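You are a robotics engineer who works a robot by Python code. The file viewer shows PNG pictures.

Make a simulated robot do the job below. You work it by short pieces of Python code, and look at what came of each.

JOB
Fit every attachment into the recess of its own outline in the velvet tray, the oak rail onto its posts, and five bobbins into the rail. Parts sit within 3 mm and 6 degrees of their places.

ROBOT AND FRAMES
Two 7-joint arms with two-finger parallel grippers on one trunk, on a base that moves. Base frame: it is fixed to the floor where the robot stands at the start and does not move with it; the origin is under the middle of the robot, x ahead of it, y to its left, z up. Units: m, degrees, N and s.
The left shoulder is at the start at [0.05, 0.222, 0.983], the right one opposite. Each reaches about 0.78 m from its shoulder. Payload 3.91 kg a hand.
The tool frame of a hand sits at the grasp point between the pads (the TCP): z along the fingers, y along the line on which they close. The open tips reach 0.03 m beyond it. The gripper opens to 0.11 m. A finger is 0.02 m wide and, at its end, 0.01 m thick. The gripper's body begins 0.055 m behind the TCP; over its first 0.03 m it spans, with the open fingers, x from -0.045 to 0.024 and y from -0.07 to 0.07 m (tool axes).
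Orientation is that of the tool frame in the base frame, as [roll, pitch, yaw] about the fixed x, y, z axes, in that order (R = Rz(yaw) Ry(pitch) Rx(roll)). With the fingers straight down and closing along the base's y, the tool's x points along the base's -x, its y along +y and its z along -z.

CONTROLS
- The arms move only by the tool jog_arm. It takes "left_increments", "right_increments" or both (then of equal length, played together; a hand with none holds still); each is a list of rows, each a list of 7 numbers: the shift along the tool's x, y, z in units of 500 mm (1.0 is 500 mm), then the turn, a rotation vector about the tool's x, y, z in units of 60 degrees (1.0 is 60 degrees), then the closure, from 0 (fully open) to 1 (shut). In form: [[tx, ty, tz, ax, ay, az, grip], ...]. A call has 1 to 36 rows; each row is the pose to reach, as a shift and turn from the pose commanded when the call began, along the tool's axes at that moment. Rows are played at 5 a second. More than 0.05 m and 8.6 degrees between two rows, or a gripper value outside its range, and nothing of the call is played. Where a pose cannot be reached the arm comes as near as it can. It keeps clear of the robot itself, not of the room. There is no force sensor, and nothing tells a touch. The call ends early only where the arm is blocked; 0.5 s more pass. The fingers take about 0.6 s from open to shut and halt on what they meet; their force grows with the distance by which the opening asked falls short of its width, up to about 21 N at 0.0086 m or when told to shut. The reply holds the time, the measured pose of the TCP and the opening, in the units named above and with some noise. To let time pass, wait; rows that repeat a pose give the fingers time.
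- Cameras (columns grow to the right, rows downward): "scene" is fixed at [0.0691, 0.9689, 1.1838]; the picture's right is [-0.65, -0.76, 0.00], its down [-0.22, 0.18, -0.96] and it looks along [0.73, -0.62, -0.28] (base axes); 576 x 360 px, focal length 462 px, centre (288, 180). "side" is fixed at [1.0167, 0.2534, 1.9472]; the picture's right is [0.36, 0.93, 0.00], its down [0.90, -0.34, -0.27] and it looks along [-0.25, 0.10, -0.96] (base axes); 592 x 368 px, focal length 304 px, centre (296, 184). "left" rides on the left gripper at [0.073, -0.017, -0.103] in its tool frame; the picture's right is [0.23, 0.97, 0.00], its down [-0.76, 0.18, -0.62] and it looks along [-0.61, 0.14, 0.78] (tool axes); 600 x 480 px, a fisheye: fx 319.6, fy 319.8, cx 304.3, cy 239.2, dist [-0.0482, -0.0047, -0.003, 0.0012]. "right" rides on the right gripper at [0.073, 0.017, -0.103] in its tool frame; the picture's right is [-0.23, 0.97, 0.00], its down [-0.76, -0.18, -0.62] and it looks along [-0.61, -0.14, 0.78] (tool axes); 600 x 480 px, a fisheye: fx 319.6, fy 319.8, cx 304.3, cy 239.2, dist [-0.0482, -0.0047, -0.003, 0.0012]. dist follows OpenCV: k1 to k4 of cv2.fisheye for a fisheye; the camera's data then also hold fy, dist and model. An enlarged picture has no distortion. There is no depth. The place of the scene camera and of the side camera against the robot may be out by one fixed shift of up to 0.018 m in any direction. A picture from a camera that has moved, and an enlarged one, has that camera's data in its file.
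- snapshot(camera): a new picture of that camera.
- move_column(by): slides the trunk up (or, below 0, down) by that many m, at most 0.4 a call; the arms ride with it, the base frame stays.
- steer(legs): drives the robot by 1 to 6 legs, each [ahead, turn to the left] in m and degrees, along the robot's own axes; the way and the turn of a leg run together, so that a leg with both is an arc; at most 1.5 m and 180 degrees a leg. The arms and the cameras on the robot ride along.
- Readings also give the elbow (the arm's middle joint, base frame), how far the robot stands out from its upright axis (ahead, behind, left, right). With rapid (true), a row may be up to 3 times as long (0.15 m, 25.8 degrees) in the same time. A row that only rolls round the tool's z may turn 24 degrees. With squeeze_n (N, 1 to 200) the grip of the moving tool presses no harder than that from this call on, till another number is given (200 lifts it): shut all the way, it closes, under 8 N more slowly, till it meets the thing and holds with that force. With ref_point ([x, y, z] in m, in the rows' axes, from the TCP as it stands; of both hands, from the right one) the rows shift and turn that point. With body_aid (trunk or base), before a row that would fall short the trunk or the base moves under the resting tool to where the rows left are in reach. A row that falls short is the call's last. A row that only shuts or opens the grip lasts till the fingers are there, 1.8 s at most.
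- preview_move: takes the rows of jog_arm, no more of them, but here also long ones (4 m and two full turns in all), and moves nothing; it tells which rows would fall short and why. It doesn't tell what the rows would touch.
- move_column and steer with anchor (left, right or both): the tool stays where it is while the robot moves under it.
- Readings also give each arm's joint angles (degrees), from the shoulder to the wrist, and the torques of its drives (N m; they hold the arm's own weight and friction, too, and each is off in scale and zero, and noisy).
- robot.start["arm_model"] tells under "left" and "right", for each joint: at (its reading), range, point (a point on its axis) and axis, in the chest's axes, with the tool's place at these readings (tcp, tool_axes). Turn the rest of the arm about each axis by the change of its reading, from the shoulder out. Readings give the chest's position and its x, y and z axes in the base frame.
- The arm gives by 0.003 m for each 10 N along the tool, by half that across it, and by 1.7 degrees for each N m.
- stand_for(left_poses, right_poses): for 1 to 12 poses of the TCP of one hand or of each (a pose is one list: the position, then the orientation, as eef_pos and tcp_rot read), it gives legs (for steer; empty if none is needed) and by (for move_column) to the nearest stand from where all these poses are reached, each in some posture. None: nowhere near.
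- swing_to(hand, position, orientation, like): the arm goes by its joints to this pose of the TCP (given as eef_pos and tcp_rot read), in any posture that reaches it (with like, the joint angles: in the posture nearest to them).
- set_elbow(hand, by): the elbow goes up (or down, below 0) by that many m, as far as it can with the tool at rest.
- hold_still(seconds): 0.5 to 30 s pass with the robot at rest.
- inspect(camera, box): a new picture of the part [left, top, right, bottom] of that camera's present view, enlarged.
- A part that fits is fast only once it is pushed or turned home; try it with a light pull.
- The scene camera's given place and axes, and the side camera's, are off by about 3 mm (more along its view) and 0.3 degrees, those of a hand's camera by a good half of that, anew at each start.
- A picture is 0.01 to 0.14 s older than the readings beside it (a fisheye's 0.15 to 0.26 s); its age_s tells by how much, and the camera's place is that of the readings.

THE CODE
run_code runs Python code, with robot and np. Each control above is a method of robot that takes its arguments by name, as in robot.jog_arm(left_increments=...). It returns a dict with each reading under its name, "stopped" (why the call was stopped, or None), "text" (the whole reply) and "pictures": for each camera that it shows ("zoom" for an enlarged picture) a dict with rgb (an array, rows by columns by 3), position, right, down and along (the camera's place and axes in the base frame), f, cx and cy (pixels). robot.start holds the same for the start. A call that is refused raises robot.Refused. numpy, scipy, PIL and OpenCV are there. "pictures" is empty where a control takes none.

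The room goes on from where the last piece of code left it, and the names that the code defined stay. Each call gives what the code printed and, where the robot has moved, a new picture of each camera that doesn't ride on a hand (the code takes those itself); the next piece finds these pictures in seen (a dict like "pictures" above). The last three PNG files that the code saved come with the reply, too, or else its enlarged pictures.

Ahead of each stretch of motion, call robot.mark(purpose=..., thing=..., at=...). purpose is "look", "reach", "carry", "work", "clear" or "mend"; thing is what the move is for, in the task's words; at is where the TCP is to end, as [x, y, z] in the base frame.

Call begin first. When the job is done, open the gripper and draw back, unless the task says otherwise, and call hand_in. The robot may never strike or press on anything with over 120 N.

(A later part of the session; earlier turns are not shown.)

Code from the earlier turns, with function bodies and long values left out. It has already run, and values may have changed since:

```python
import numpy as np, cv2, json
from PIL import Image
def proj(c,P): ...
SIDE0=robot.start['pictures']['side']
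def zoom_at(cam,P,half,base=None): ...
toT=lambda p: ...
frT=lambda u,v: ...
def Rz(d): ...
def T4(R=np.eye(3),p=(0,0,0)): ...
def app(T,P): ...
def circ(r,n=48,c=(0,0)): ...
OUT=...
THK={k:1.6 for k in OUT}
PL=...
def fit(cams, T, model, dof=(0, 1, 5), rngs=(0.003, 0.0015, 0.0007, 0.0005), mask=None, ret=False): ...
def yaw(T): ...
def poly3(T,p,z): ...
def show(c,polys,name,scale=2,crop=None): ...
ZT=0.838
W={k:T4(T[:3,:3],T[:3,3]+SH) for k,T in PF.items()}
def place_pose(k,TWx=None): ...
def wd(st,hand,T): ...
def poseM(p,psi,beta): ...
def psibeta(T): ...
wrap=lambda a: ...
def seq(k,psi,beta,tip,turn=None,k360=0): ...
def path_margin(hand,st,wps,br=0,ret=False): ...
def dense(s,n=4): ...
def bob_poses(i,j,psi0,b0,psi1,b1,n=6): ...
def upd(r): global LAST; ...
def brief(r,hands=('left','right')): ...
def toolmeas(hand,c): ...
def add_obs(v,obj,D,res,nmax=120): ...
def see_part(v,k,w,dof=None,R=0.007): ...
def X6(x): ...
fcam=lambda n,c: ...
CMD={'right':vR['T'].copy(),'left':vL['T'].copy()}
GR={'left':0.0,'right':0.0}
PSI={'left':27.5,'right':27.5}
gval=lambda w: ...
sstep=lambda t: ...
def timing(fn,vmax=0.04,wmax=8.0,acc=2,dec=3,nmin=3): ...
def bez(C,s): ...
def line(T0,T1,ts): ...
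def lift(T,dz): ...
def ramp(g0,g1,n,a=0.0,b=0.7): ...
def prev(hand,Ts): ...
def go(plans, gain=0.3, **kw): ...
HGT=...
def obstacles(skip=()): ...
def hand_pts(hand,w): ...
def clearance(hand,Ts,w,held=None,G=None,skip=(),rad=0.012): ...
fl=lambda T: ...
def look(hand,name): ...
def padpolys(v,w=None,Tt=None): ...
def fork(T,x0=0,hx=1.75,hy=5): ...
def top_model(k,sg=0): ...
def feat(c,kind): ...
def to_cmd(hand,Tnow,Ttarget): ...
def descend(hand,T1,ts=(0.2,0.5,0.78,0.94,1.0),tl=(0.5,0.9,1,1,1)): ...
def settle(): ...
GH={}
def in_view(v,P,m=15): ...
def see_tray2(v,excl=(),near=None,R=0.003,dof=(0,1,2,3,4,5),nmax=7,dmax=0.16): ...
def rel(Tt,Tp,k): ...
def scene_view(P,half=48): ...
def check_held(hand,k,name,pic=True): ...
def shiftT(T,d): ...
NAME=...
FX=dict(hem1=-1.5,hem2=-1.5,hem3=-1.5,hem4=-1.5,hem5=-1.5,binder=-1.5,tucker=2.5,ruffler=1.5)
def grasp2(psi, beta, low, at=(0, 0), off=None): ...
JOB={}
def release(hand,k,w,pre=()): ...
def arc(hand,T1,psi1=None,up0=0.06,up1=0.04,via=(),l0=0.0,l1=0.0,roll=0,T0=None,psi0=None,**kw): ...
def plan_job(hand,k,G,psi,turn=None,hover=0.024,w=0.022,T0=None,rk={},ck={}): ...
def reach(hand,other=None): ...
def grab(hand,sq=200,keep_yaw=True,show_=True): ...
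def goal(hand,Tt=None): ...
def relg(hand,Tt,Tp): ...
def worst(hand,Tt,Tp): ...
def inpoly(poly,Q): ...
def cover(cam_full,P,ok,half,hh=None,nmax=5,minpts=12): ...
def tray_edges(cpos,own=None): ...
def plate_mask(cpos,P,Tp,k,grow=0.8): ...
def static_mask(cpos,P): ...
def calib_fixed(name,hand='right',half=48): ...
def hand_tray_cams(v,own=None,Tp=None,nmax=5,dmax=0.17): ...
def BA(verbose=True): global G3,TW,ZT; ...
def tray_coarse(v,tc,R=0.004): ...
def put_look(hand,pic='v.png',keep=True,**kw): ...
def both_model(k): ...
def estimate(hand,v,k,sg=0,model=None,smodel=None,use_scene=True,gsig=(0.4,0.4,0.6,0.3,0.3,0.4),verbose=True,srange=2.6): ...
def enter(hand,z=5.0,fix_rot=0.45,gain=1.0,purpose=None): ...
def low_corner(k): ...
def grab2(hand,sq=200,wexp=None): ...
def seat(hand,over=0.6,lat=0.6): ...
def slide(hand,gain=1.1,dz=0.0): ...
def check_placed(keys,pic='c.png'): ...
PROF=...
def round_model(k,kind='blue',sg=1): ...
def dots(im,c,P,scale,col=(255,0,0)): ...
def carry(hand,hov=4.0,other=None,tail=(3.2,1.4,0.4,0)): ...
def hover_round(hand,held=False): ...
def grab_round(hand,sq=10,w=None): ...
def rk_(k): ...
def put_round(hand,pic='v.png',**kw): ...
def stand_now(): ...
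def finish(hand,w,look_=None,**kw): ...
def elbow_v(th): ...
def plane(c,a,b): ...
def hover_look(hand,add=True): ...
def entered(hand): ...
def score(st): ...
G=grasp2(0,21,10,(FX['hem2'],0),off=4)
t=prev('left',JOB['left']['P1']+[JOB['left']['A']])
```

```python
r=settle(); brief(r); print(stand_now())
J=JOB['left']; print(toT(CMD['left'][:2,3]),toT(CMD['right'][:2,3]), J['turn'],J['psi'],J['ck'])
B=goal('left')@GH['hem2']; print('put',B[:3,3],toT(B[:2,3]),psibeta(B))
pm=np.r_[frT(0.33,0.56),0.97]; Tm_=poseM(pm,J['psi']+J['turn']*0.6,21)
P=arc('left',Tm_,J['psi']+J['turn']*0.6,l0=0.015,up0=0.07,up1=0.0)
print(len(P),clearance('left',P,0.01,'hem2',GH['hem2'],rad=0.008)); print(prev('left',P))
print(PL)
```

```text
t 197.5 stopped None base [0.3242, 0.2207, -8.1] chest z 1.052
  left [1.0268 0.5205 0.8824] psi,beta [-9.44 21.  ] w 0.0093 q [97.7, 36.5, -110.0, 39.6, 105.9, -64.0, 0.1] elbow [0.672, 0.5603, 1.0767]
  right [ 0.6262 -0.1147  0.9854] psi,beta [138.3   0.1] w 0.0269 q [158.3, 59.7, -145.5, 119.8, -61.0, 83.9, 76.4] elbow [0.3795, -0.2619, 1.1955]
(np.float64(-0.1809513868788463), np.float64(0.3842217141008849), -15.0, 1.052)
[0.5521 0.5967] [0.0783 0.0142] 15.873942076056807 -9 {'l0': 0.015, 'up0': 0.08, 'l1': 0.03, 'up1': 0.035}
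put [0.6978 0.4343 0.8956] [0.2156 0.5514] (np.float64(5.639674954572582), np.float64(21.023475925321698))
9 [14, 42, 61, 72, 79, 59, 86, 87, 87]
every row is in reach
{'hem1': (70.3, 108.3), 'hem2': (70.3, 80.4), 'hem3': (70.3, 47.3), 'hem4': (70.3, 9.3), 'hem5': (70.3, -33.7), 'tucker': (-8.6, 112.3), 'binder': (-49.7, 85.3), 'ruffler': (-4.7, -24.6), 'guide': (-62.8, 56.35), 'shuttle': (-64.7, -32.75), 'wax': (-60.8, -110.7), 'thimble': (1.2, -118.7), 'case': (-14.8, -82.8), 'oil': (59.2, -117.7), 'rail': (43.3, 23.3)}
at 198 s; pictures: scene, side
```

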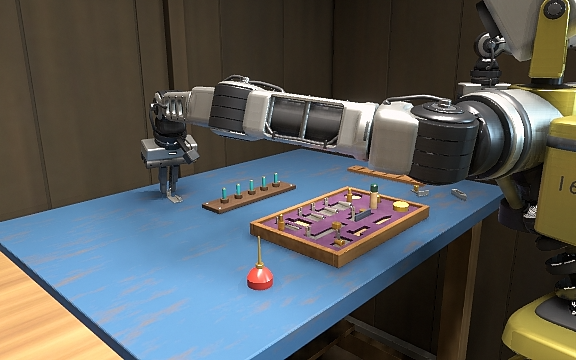

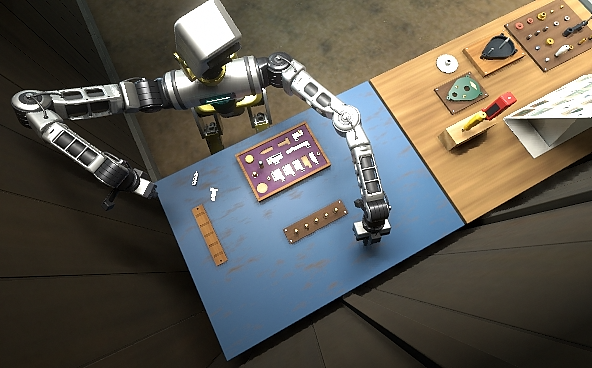

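```python
robot.mark(purpose='carry',thing=NAME['hem2'],at=fl(B))
go({'left':(P,[1.0]*len(P))})
def reinit():
    for h_ in ('left','right'):
        c=robot.snapshot(camera=h_)['pictures'][h_]; CMD[h_]=toolmeas(h_,c); PSI[h_]+=wrap(psibeta(CMD[h_])[0]-PSI[h_])
r=upd(robot.steer(legs=[[-0.055,0],[-0.035,18.5]],anchor='left')); print(r['stopped']); r=settle(); brief(r); print(stand_now()); reinit(); print(PSI)
```

```text
left t=199.9 err [ 1.8  0.8 -2.3] [-0.    0.1  -0.12] w 0.0093 q [ 131   64 -120  114   91  -78   55] elb [0.56 0.68 1.14] cz 1.0515
None
t 205.1 stopped None base [0.2366, 0.2282, 10.3] chest z 1.0526
  left [0.8107 0.4548 0.9681] psi,beta [ 0.64 21.  ] w 0.0093 q [111.6, 21.5, -109.6, 68.0, 100.7, -70.0, 35.2] elbow [0.4911, 0.5941, 1.15]
  right [0.6267 0.0053 0.985 ] psi,beta [156.8   0.2] w 0.0269 q [157.7, 59.6, -144.9, 119.6, -61.0, 84.1, 76.4] elbow [0.4401, -0.2156, 1.1937]
(np.float64(-0.26701590374060585), np.float64(0.4021913812472708), 3.4000000000000004, 1.0526)
{'left': np.float64(0.5594097174079877), 'right': np.float64(-203.10591377151593)}
at 205 s; pictures: scene, side
```

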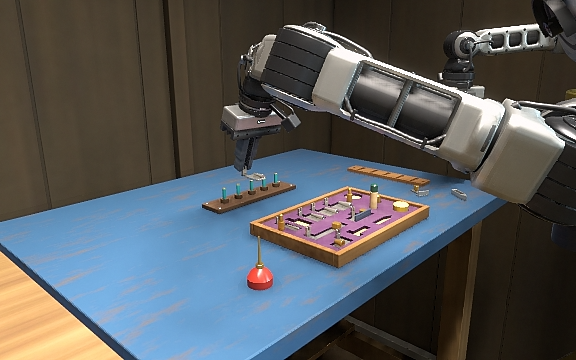

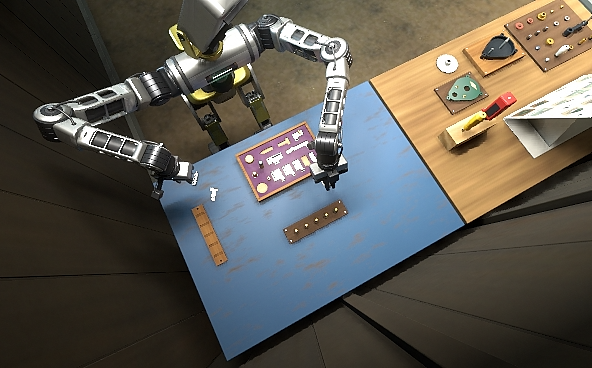

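```python
J=JOB['left']; J['ck']=dict(l0=0.0,up0=0.0,l1=0.025,up1=0.035)
B=goal('left')@GH['hem2']; Hh=lift(B,0.010); P=arc('left',lift(Hh,0.006),J['psi']+J['turn'],dec=2.4,**J['ck'])
print(len(P),clearance('left',P,0.01,'hem2',GH['hem2'],rad=0.006),clearance('left',[B],0.016,None,None,('hem2',),0.003))
carry('left'); put_look('left',keep=False)
```

```text
6 [85, 58, 53, 59, 35, 25] [9]
  left t=207.2 err [-0.6  1.1  1.4] [-0.12  0.11 -0.21] w 0.0093 q [ 115   34 -116  105   88  -65   66] elb [0.45 0.65 1.15] cz 1.0512
 vs reading [-0.6 -0.8 -0.3] [-0.05 -0.02 -0.  ] slip [-0.03 -0.01  0.14  0.01 -0.19 -0.16] ray 0.2 tray:69/119 tray:78/78 tray:55/55 tray:22/22 tray:14/14 hand:121/136 scene:131/211
 rel (array([-0.54, -0.04, 10.69]), array([-0.05, -0.12, -0.35])) corners (array([-0.64, -0.06, 10.58]), array([-0.51,  0.26, 10.7 ])) torq [11.61, -0.69, 6.23, -1.93]
at 208 s; pictures: scene, side, v.png
```

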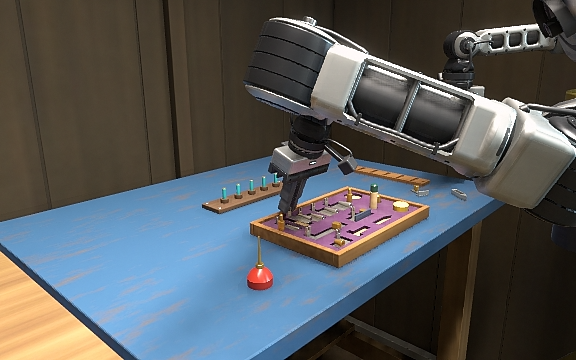

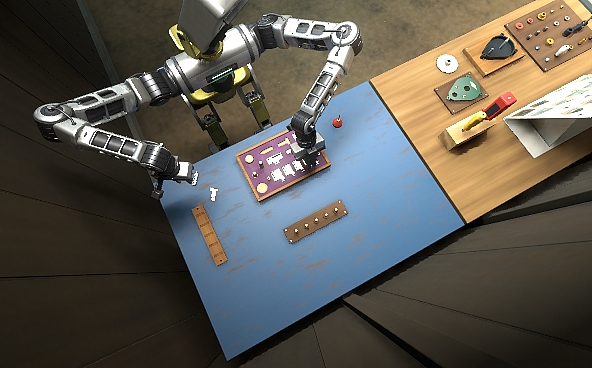

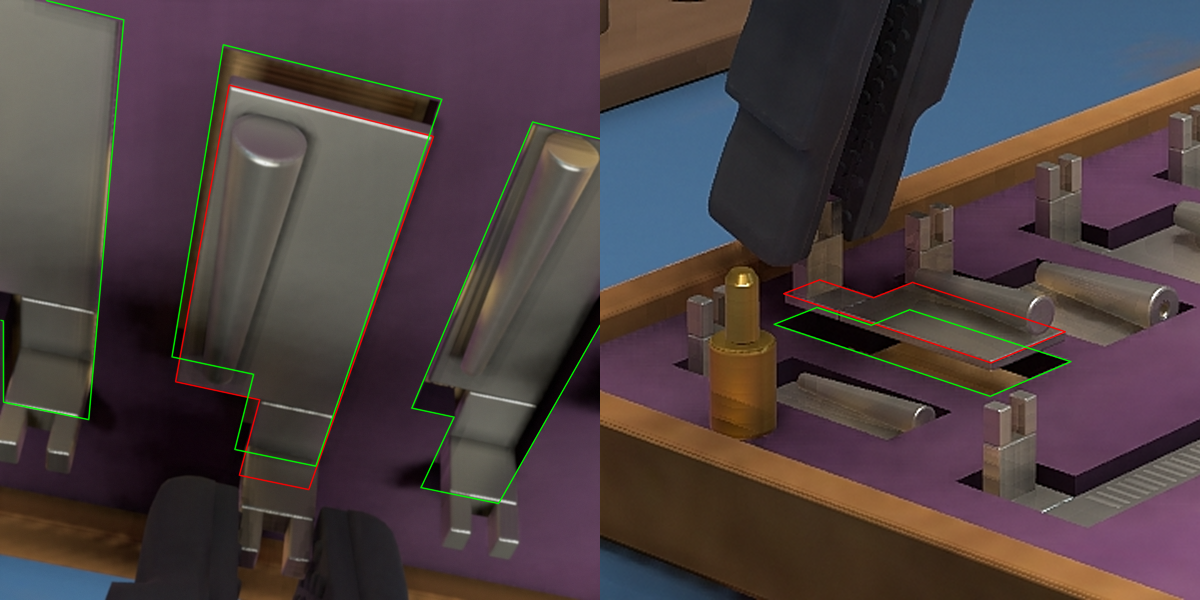

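```python
print(low_corner('hem2'))
ok=finish('left',0.016); print(ok)
```

```text
10.72
move [ 0.58 -0.01 -5.65] [0. 0. 0.]
  left t=208.8 err [0.1 1.9 0.1] [-0.21  0.1  -0.25] w 0.0093 q [ 115   34 -116  105   87  -64   67] elb [0.45 0.64 1.15] cz 1.0512
 vs reading [-0.4 -0.1 -0. ] [-0.05 -0.02 -0.03] slip [-0.08 -0.16  0.13 -0.13  0.06 -0.48] ray 0.2 tray:68/119 tray:80/90 tray:77/77 tray:37/37 tray:21/21 tray:14/14 hand:95/106 scene:66/96
 rel (array([-0.03,  0.24,  4.37]), array([-0.24, -0.04, -0.85])) corners (array([-0.27,  0.19,  4.31]), array([0.05, 0.97, 4.42])) torq [11.57, -0.86, 6.09, -1.86]
  left t=210.1 err [-0.4  0.8  1.9] [-0.12  0.11 -0.21] w 0.0093 q [ 114   33 -116  105   87  -64   67] elb [0.45 0.64 1.15] cz 1.0513
  left t=210.7 err [-0.5  1.4  0.3] [-0.12  0.11 -0.21] w 0.0153 q [ 114   33 -116  105   87  -64   67] elb [0.45 0.64 1.15] cz 1.0512
True
at 211 s; pictures: scene, side, v.png
```

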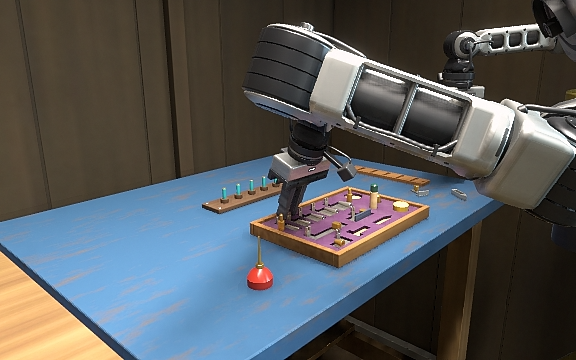

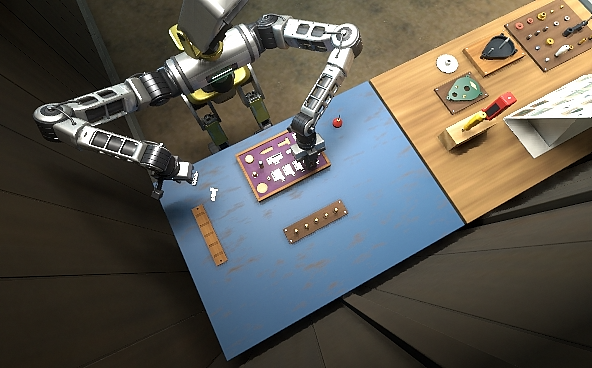

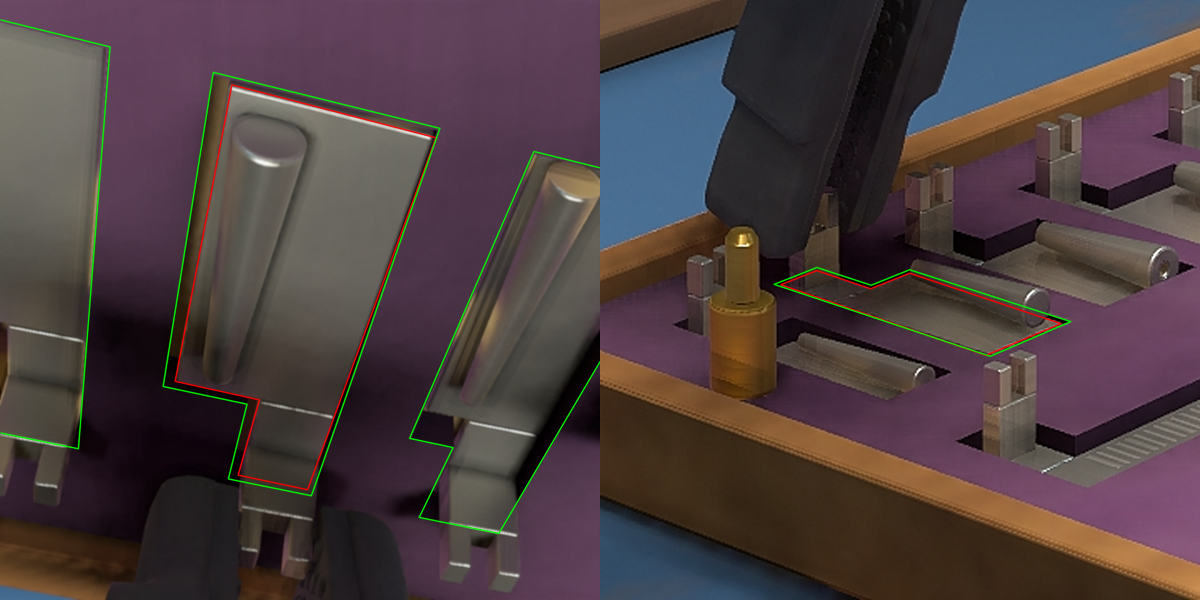

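```python
r=settle()
print(PROF['oil'], W['oil'].round(4), HGT['oil'], THK['oil'], NAME)
W['oil'][:3,:3]=np.eye(3)
cs=scene_view(W['oil'][:3,3]+[0,0,0.035],half=48); m=round_model('oil','bluediff')
T,info=fit(cs,W['oil'],m,dof=(0,1),rngs=(0.002,0.001,0.0007)); print((T[:3,3]-W['oil'][:3,3])*1000,info)
c2=fcam('side',zoom_at('side',W['oil'][:3,3]+[0,0,0.02],48,base=fcam('side',SIDE0)))
a=show(cs,[],None,2); dots(a,cs,app(W['oil'],m(cs,W['oil'])[0]),2); b=show(c2,[(poly3(W['oil'],circ(19),11.5),(0,255,0)),(poly3(W['oil'],circ(1.5),76),(0,255,0))],None,720/c2['rgb'].shape[0])
Image.fromarray(np.hstack([a[:,250:900],b[:720,200:950]])).save('o.png')
```

```text
{'near': [(19, 0)], 'side': [(19, np.int64(1)), (19, np.int64(2)), (19, np.int64(3)), (19, np.int64(4)), (19, np.int64(5)), (19, np.int64(6)), (19, np.int64(7)), (19, np.int64(8)), (19, np.int64(9)), (19, np.int64(10))], 'far': []} [[1.     0.     0.     0.5693]
 [0.     1.     0.     0.6035]
 [0.     0.     1.     0.8399]
 [0.     0.     0.     1.    ]] 77 11.5 {'hem1': 'hemmer 1 (narrowest) attachment', 'hem2': 'hemmer 2 attachment', 'hem3': 'hemmer 3 attachment', 'hem4': 'hemmer 4 attachment', 'hem5': 'hemmer 5 (widest) attachment', 'tucker': 'tucker attachment', 'binder': 'binder attachment', 'ruffler': 'ruffler attachment', 'guide': 'seam guide attachment', 'shuttle': 'shuttle attachment', 'wax': 'wax cake attachment', 'thimble': 'thimble attachment', 'case': 'needle case attachment', 'oil': 'oil can attachment', 'rail': 'oak rail'}
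[-0.2581  0.9729  0.    ] n=60 inl=100% med=0.08mm
at 211 s; pictures: scene, side, o.png
```

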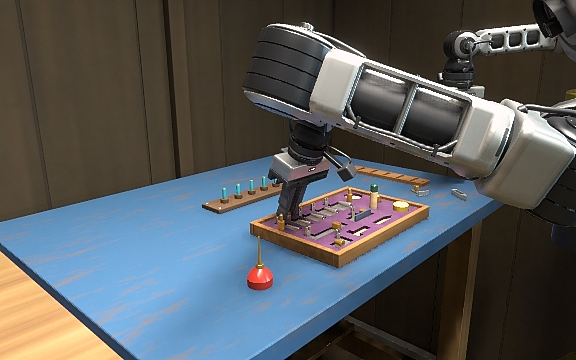

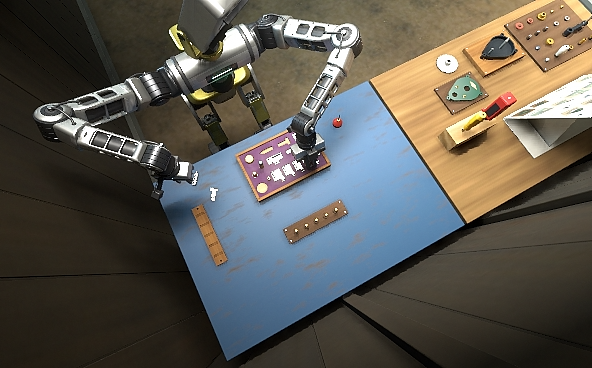

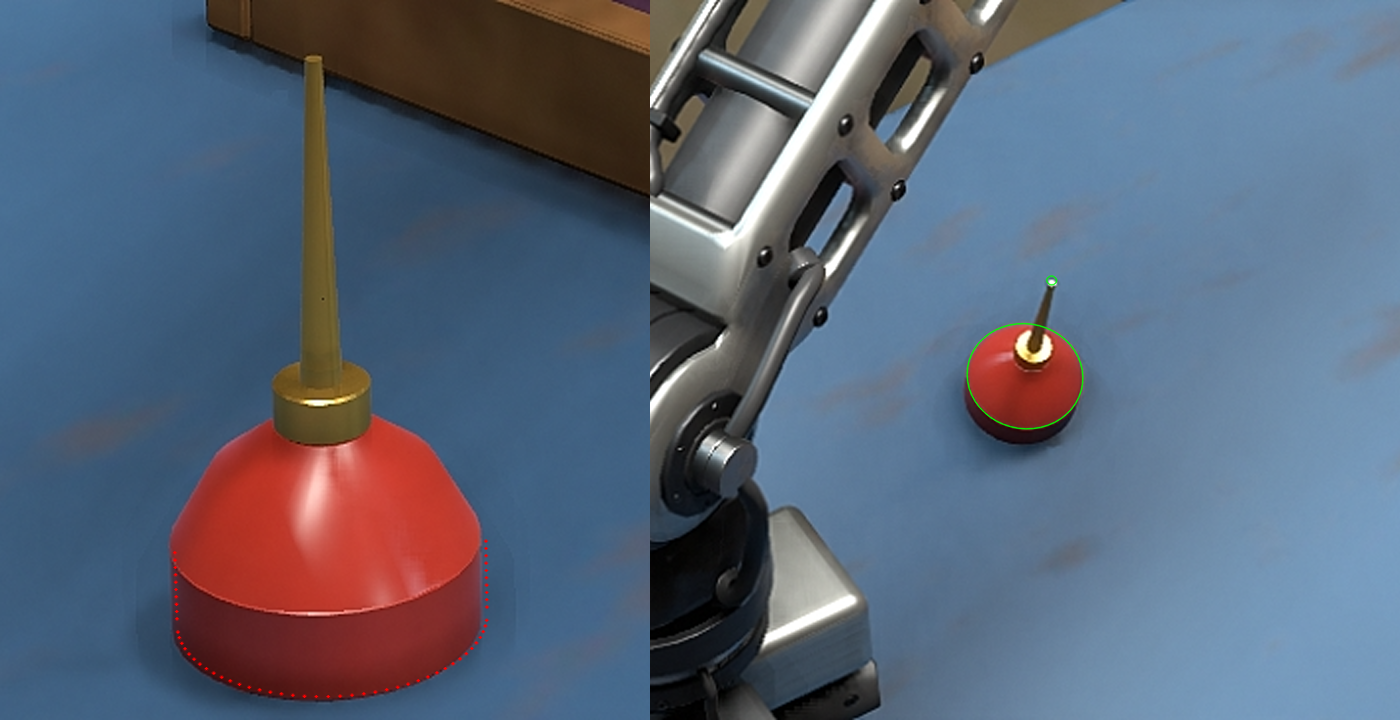

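```python
W['oil']=T.copy()
st=stand_now()
for psi in (-40,-30,-20,-10,0,10):
    out=[]
    for turn in (-20,0,20):
        G=grasp2(psi,0,28.8); A=W['oil']@G; Bp=T4(Rz(turn),place_pose('oil')[:3,3]); B=Bp@G
        out.append(round(path_margin('left',st,[lift(A,0.065),A,lift(A,0.07),line(lift(A,0.07),lift(B,0.05),[0.5])[0],lift(B,0.05),B]),1))
    print(psi,out)
plan_job('left','oil',grasp2(-10,0,28.8),-10,turn=0,hover=0.022,w=0.028,rk=dict(l0=0.03,up0=0.045,l1=0.04,up1=0.03),ck=dict(l0=0.02,up0=0.085,l1=0.03,up1=0.05))
print([ (toT(p[:2,3]).round(3),round((app(p,[0,0,0.03])[0,2]-ZT)*1000)) for p in JOB['left']['P1']])
```

```text
-40 [np.float64(-3.5), np.float64(-16.5), np.float64(-35.3)]
-30 [np.float64(-4.6), np.float64(-4.6), np.float64(-4.6)]
-20 [np.float64(2.8), np.float64(2.8), np.float64(2.8)]
-10 [np.float64(2.8), np.float64(2.8), np.float64(2.8)]
0 [np.float64(2.8), np.float64(2.8), np.float64(2.8)]
10 [np.float64(2.8), np.float64(2.8), np.float64(2.8)]
reach 10 [1, 32, 34, 49, 74, 102, 23, 66, 45, 37]
carry 15 [13, 42, 61, 72, 54, 50, 52, 54, 53, 51, 32, 23, 51, 31, 24] at put [41]
every row is in reach
[(array([0.216, 0.551]), 41), (array([0.212, 0.558]), 71), (array([0.195, 0.588]), 88), (array([0.176, 0.62 ]), 97), (array([0.156, 0.653]), 103), (array([0.137, 0.687]), 105), (array([0.117, 0.721]), 102), (array([0.108, 0.736]), 79), (array([0.108, 0.736]), 59), (array([0.108, 0.736]), 51)]
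at 211 s; pictures: scene, side
```

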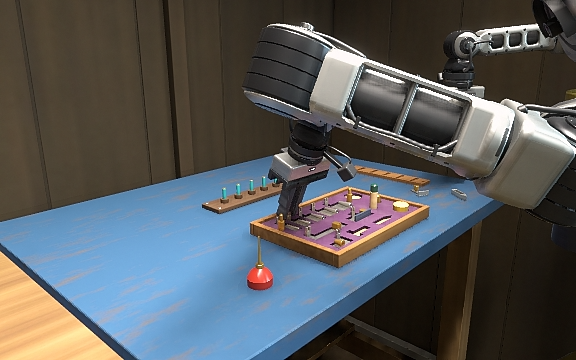

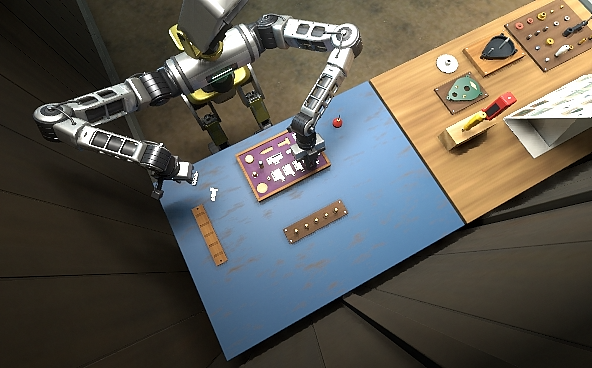

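```python
plan_job('left','oil',grasp2(-10,0,28.8),-10,turn=0,hover=0.022,w=0.032,rk=dict(l0=0.03,up0=0.05,l1=0.05,up1=0.025),ck=dict(l0=0.02,up0=0.085,l1=0.03,up1=0.05))
reach('left'); hover_round('left'); check_placed(['hem2'])
```

```text
reach 11 [0, 29, 34, 51, 77, 107, 97, 71, 64, 44, 37]
carry 15 [13, 42, 61, 72, 54, 50, 52, 54, 53, 51, 32, 23, 51, 31, 24] at put [38]
every row is in reach
  left t=214.0 err [-1.   1.8  2.5] [ 0.13  0.18 -0.2 ] w 0.0318 q [ 122   67 -117  111  102  -88   21] elb [0.31 0.74 1.12] cz 1.0527
 round [-0.08  0.15  0.  ] n=58 inl=93% med=0.03mm
at 215 s; pictures: scene, side, g.png, c.png
```

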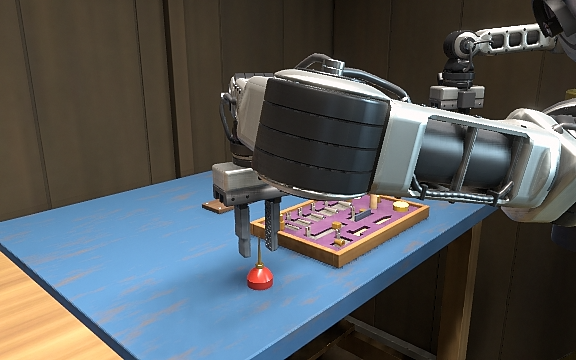

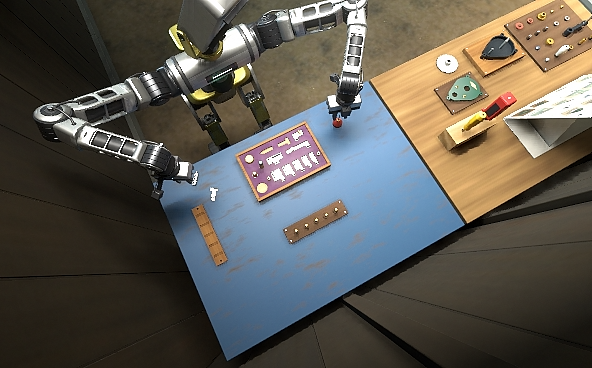

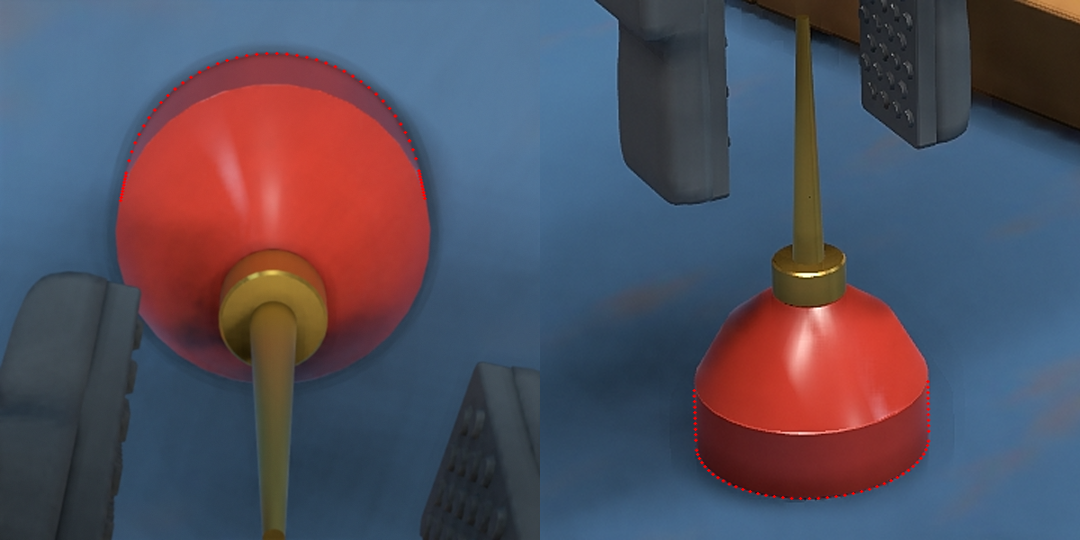

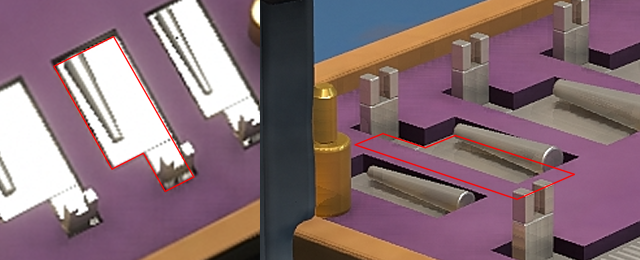

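```python
grab_round('left',sq=16); print(low_corner('oil'))
```

```text
move [  0.1  -1.3 -23.9] 0.24
  left t=216.8 err [1.  1.4 0.6] [ 0.13  0.18 -0.2 ] w 0.0108 q [ 120   67 -120  112  100  -84   22] elb [0.31 0.74 1.11] cz 1.054
 round [-0.03  0.08  0.  ] n=59 inl=92% med=0.03mm
in hand vs plan [0.11 0.01 0.76] w 0.0104
28.02
at 217 s; pictures: scene, side, g.png
```

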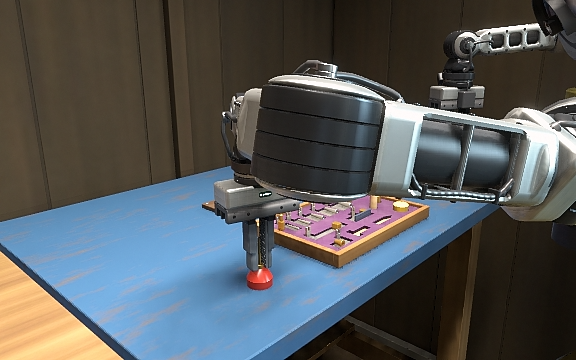

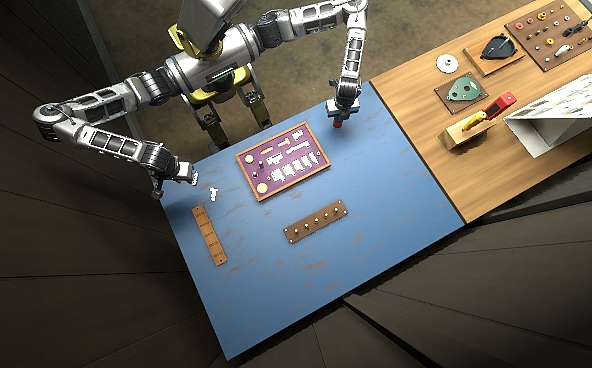

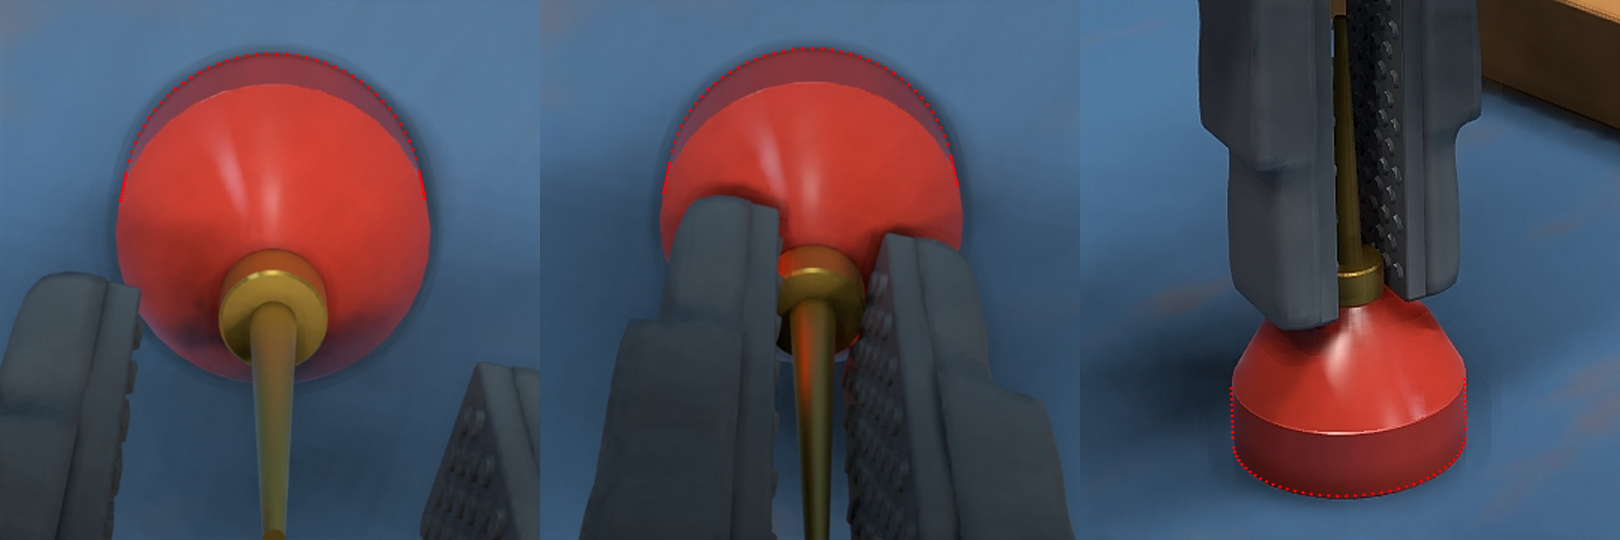

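```python
carry('left'); put_round('left')
```

```text
left t=221.0 err [-0.4 -0.  -0.1] [0.06 0.05 0.02] w 0.0104 q [ 109   -6 -108   61  116  -82   42] elb [0.53 0.45 1.14] cz 1.0526
 vs reading [-0.3 -0.3 -0.1] [ 0.17 -0.07 -0.03] slip [-0.1   0.08  0.3  -0.11 -0.11 -0.  ] ray -0.2 tray:176/176 tray:41/45 tray:32/32 hand:53/60 scene:36/48
 rel (array([-0.12, -0.84, 10.71]), array([-0.28, -0.13,  0.  ])) corners (array([-0.12, -0.84, 10.61]), array([-0.12, -0.84, 10.81])) torq [13.02, 1.81, 5.07, -2.53]
at 222 s; pictures: scene, side, v.png
```

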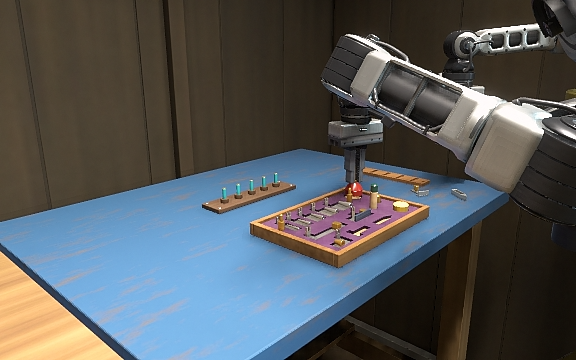

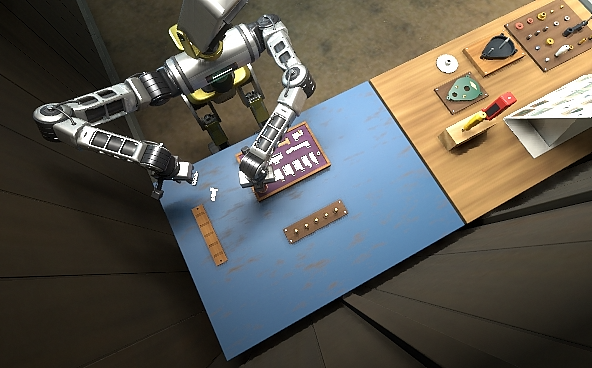

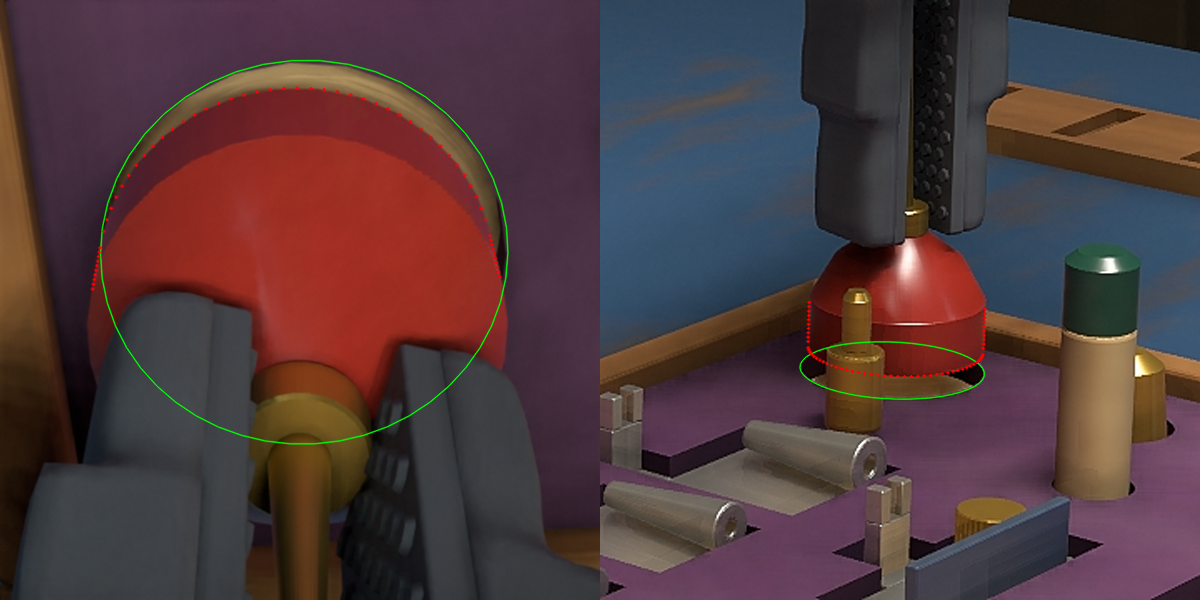

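```python
ok=finish('left',0.026,look_=lambda:put_round('left',srange=0.6)); print(ok)
```

```text
move [ 0.02  0.85 -5.71] [0. 0. 0.]
  left t=222.6 err [ 0.5 -0.1  1.8] [0.06 0.05 0.02] w 0.0104 q [ 108   -6 -108   62  116  -82   42] elb [0.53 0.46 1.14] cz 1.0526
 vs reading [-0.4 -0.2 -0.5] [ 0.21 -0.09 -0.02] slip [-0.11 -0.03  0.29 -0.11  0.   -0.  ] ray 0.4 tray:171/171 tray:40/44 tray:36/36 hand:47/60 scene:17/31
 rel (array([0.29, 0.47, 5.8 ]), array([-0.43, -0.11, -0.  ])) corners (array([0.29, 0.47, 5.66]), array([0.29, 0.47, 5.95])) torq [13.06, 2.06, 5.19, -2.46]
  left t=223.9 err [0.7 0.1 1.7] [ 0.05 -0.05  0.02] w 0.0104 q [ 108   -6 -108   62  115  -81   43] elb [0.53 0.45 1.14] cz 1.0527
  left t=224.5 err [-1.  -0.6  0.3] [ 0.14 -0.07  0.02] w 0.026 q [ 108   -6 -109   62  115  -81   43] elb [0.53 0.46 1.14] cz 1.0526
True
at 225 s; pictures: scene, side, v.png
```

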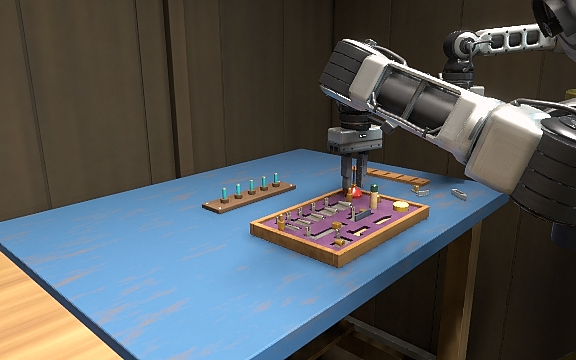

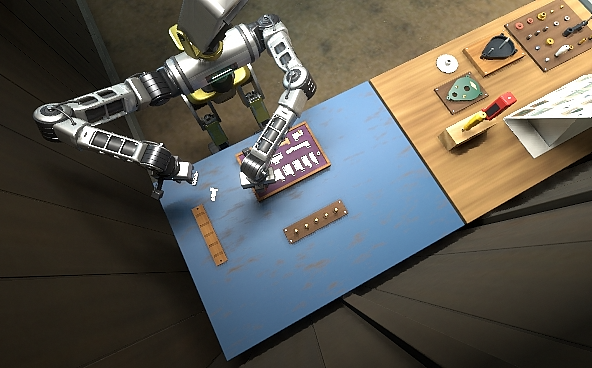

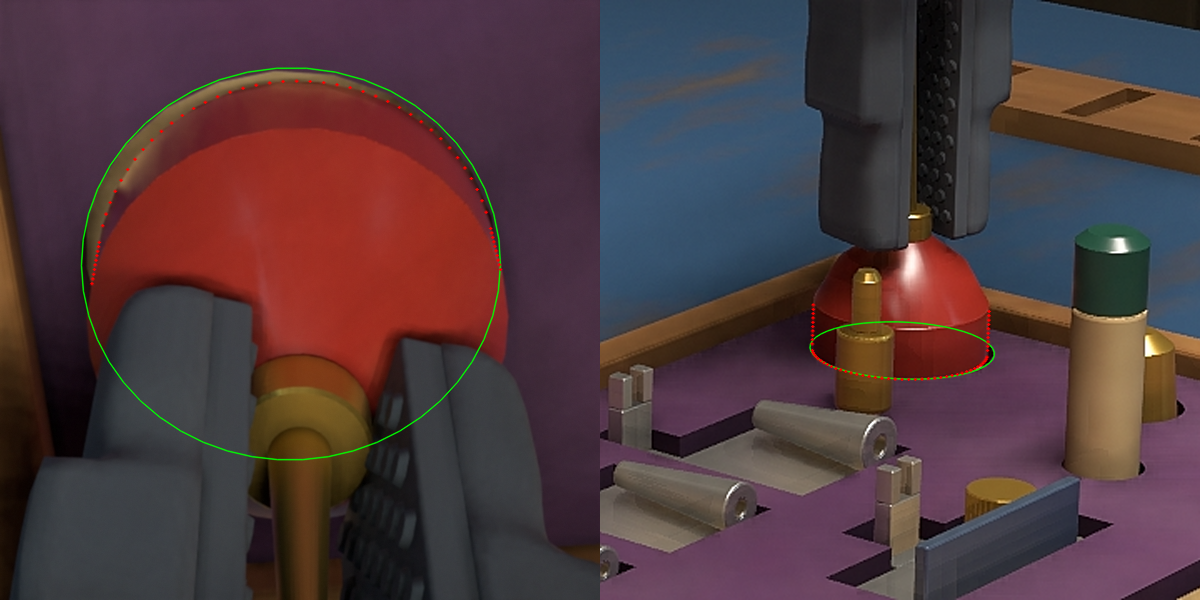

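```python
settle()
T0=place_pose('oil'); cs=scene_view(T0[:3,3]+[0,0,0.02]); a=show(cs,[(poly3(T0,circ(19),11.5),(0,255,0)),(poly3(T0,circ(6),32.6),(0,255,0)),(poly3(T0,circ(1.2),76),(0,255,0))],None,2)
Image.fromarray(a).save('o.png')
ims=[]
for k in ('shuttle','guide'):
    P=poly3(W[k],OUT[k],3).mean(0); c=fcam('side',zoom_at('side',P,48,base=fcam('side',SIDE0))); cs=scene_view(P)
    pol=[(poly3(W[k],OUT[k],THK[k]),(255,0,0))]; u,w_=(proj(c,P)[0]*3).astype(int); a=np.pad(show(c,pol,None,3),((300,300),(300,300),(0,0)))[w_+120:w_+480,u+120:u+480]
    u,w_=(proj(cs,P)[0]*3).astype(int); b=np.pad(show(cs,pol,None,3),((300,300),(300,300),(0,0)))[w_+120:w_+480,u+20:u+580]; ims.append(np.hstack([a,b]))
    print(k,OUT[k].tolist(),THK[k],HGT[k],W[k][:3,3],yaw(W[k]))
Image.fromarray(np.vstack(ims)).save('s.png')
```

```text
shuttle [[6.0, 20.0], [-6.0, 20.0], [-6.0, -20.0], [0.0, -34.0], [6.0, -20.0]] 10.4 11 [0.5934 0.012  0.8399] -119.48606979288355
guide [[14.0, 1.0], [-14.0, 1.0], [-14.0, -9.0], [-6.0, -9.0], [-6.0, -45.0], [6.0, -45.0], [6.0, -9.0], [14.0, -9.0]] 1.6 15 [0.6493 0.0689 0.8399] 67.15970618656986
at 225 s; pictures: scene, side, o.png, s.png
```

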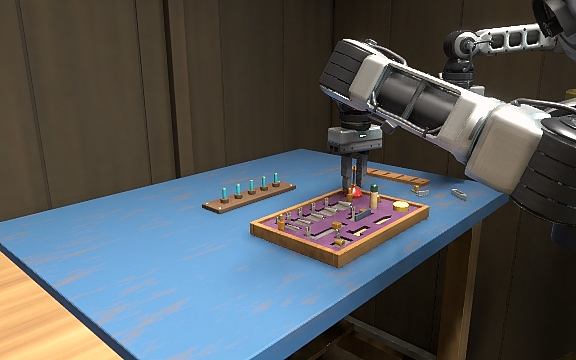

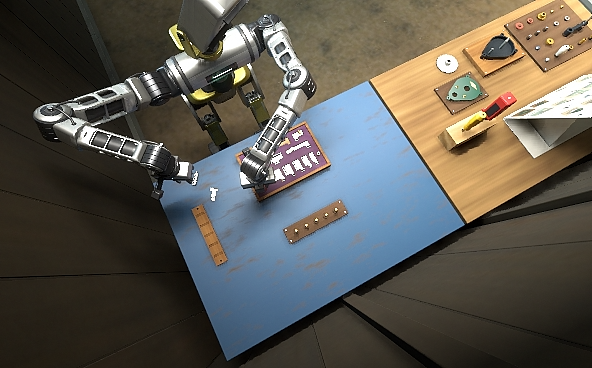

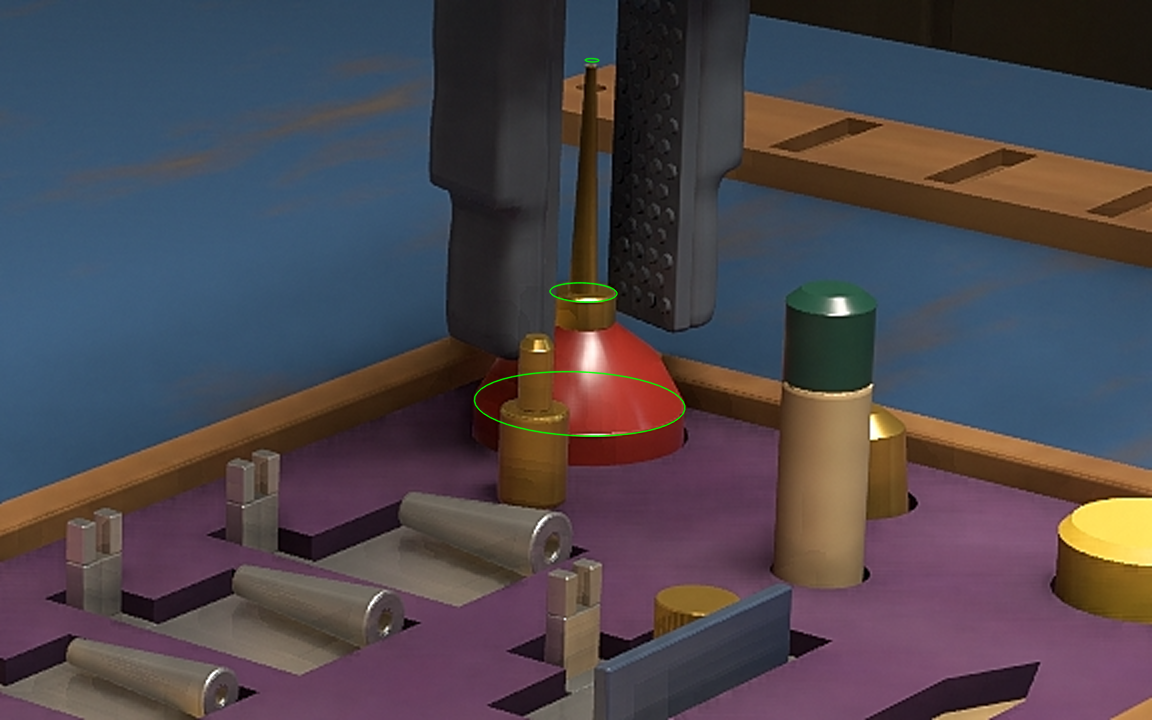

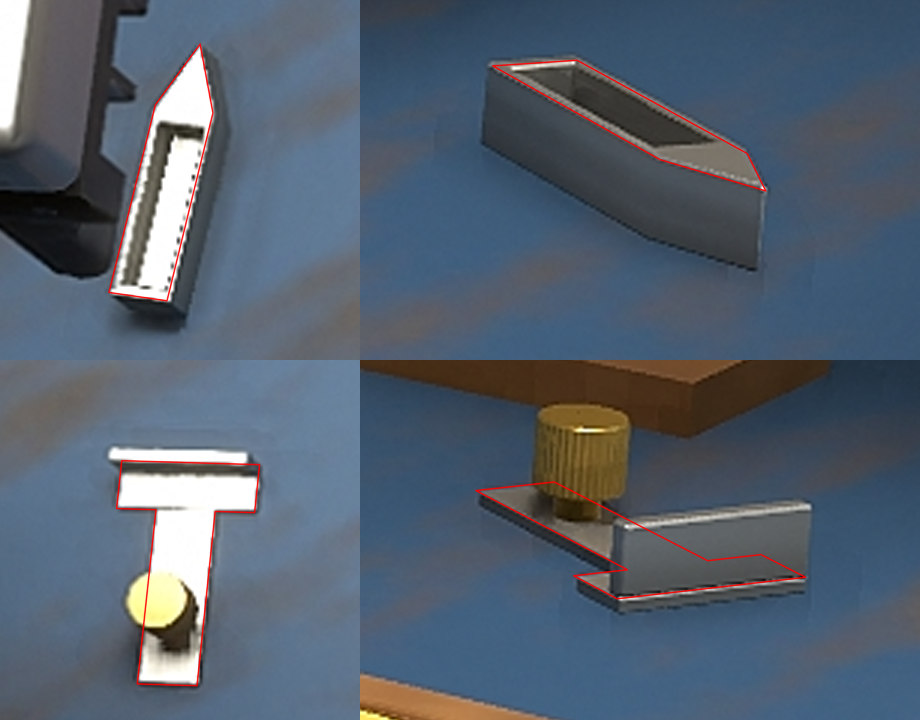

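```python
st=stand_now()
G=grasp2(-90,0,7.6,at=(0,-2))
plan_job('right','shuttle',G,-209.5,turn=None,hover=0.024,w=0.026,rk=dict(l0=0,up0=0.0,l1=0.005,up1=0.03),ck=dict(l0=0.015,up0=0.12,l1=0.03,up1=0.06))
J=JOB['right']; print(J['turn'],J['spin'])
print('margin',path_margin('right',st,[lift(J['A'],0.05),J['A']]+line(lift(J['A'],0.09),lift(J['B'],0.07),np.linspace(0,1,6))+[J['B']],br=0),path_margin('right',st,[lift(J['A'],0.05),J['A']]+line(lift(J['A'],0.09),lift(J['B'],0.07),np.linspace(0,1,6))+[J['B']],br=1))
WL=poseM(np.r_[frT(0.36,0.70),0.98],-10,45)
PLf=arc('left',WL,-10,l0=0.06,up0=0.04,up1=0.02,l1=0)
print(len(PLf),clearance('left',PLf,0.026,rad=0.008),prev('left',PLf))
print([ (toT(p[:2,3]).round(3).tolist(),round((app(p,[0,0,0.03])[0,2]-ZT)*1000)) for p in PLf])
for d in (-25,-15,-5,7): print(d,[round(float(path_margin('left',st,bob_poses(i,i,d,45,-173,-45))),1) for i in range(5)])
```

```text
reach 5 [93, 69, 43, 26, 19]
carry 20 [13, 38, 58, 72, 82, 90, 95, 99, 101, 76, 70, 68, 65, 60, 85, 77, 66, 52, 32, 24] at put [20]
right hand would fall short: row 17, 18, 19, 20, 21, 22, 23, 24, 25, 26, 27 (row 17: the arm would meet the other arm; short by 0.013 m and 5.0 degrees; another posture of the arm reaches the last pose; with body_aid the robot looks for a place from which the rows are in reach)
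126.24528883338479 2.842170943040401e-14
margin 10.183108016748122 -2.6152208996569755
14 [26, 58, 20, 95, 95, 97, 124, 124, 123, 122, 120, 117, 113, 110] every row is in reach
[([0.21, 0.354], 53), ([0.21, 0.354], 85), ([0.217, 0.37], 113), ([0.232, 0.404], 121), ([0.247, 0.439], 125), ([0.262, 0.474], 127), ([0.277, 0.509], 129), ([0.293, 0.544], 130), ([0.308, 0.579], 130), ([0.323, 0.615], 129), ([0.338, 0.65], 128), ([0.351, 0.68], 125), ([0.359, 0.697], 121), ([0.36, 0.7], 119)]
-25 [6.4, 0.2, -5.0, -5.5, -6.3]
-15 [-14.7, -18.6, -21.4, -29.1, -23.0]
-5 [-27.8, -18.4, -21.4, -32.7, -98.0]
7 [-31.1, -18.4, -21.4, -98.0, -98.0]
at 225 s; pictures: scene, side
```

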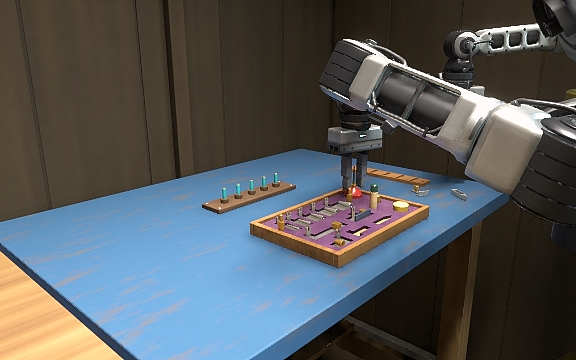

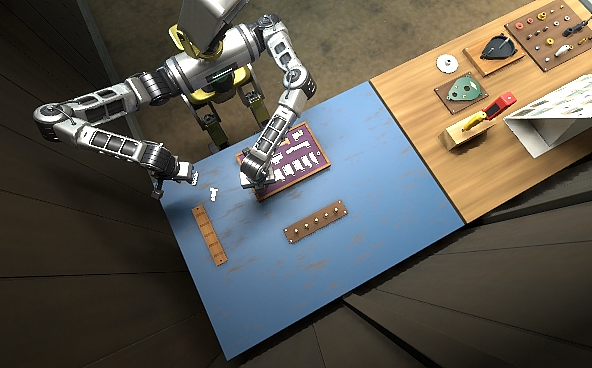

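```python
for d in (-35,-25,-15,-5,7,20): print(d,[round(float(path_margin('left',st,bob_poses(i,i,d,45,-173,-45),1)),1) for i in range(5)],[round(float(path_margin('left',st,bob_poses(i,4-i,d,45,-173,-45),1)),1) for i in range(5)])
m,qs=path_margin('left',st,bob_poses(2,2,-10,45,-173,-45),1,True); print(np.round(qs).astype(int))
print(path_margin('left',st,PLf,1))
print(score(st))
```

```text
-35 [13.1, 15.3, 18.7, 21.3, 15.1] [22.9, 23.2, 18.7, 15.3, 13.1]
-25 [13.1, 15.3, 18.7, 21.4, 14.9] [22.9, 23.2, 18.7, 15.3, 13.1]
-15 [13.1, 15.3, 18.7, 19.8, 13.0] [22.9, 23.2, 18.7, 15.3, 13.0]
-5 [13.1, 15.3, 18.7, 16.9, 9.7] [22.9, 23.2, 18.7, 15.3, 9.7]
7 [13.1, 15.3, 18.7, 11.8, 4.1] [22.9, 23.2, 18.7, 11.8, 4.1]
20 [13.1, 15.3, 12.2, 4.5, -4.5] [22.9, 19.2, 12.2, 4.5, -4.5]
[[  87   17  -91   67   60  -49   41]
 [  93   17  -89   67   66  -54   38]
 [ 101   21 -101   80   67  -53   23]
 [ 111   22 -113   91   67  -50    8]
 [ 118   23 -119  101   65  -52  -10]
 [ 120   25 -118  110   63  -57  -32]
 [ 122   26 -117  118   62  -63  -54]
 [ 133   21 -126  125   65  -60  -72]
 [ 122   22 -125  125   54  -65  -67]]
2.9793406198049865
{'oil': 3, 'shuttle': 11, 'guide': 4, 'rail': 6, 'bobL': [13, 19, 15], 'bobR': [-5, 10, 24]}
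at 225 s; pictures: none, as the robot has not moved
```

```python
WL=poseM(np.r_[frT(0.36,0.70),0.98],-10,45)
PLf=arc('left',WL,-10,l0=0.072,up0=0.03,up1=0.01,l1=0)
print([ (toT(p[:2,3]).round(3).tolist(),round((app(p,[0,0,0.03])[0,2]-ZT)*1000)) for p in PLf[:5]])
robot.mark(purpose='clear',thing=NAME['oil'],at=fl(WL))
go({'left':(PLf,ramp(GR['left'],gval(0.022),len(PLf),0.4,0.7))})
plan_job('right','shuttle',G,-209.5,turn=None,hover=0.024,w=0.026,rk=dict(l0=0,up0=0.0,l1=0.005,up1=0.03),ck=dict(l0=0.015,up0=0.12,l1=0.03,up1=0.06))
reach('right'); hover_look('right'); check_placed(['oil'])
```

```text
[([0.21, 0.354], 53), ([0.21, 0.354], 86), ([0.213, 0.362], 118), ([0.229, 0.397], 125), ([0.244, 0.433], 127)]
  left t=228.3 err [0.6 0.1 0.2] [-0.1   0.22 -0.24] w 0.0225 q [ 109   47 -109   77   96  -44   11] elb [0.41 0.69 1.12] cz 1.0526
reach 5 [93, 69, 43, 26, 19]
carry 20 [13, 38, 58, 72, 82, 90, 95, 99, 101, 76, 70, 68, 65, 60, 85, 77, 66, 52, 32, 24] at put [20]
every row is in reach
  right t=229.7 err [ 1.  -0.7  0.4] [-0.04  0.14  0.19] w 0.0269 q [ 137   71 -133  132  -78   83   94] elb [ 0.45 -0.24  1.12] cz 1.0514
 silhouette [-1.18  1.96  0.  ] n=93 inl=86% med=0.13mm
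 top [-1.83  1.79  0.  ] n=80 inl=86% med=0.06mm
at 230 s; pictures: scene, side, g.png, c.png
```

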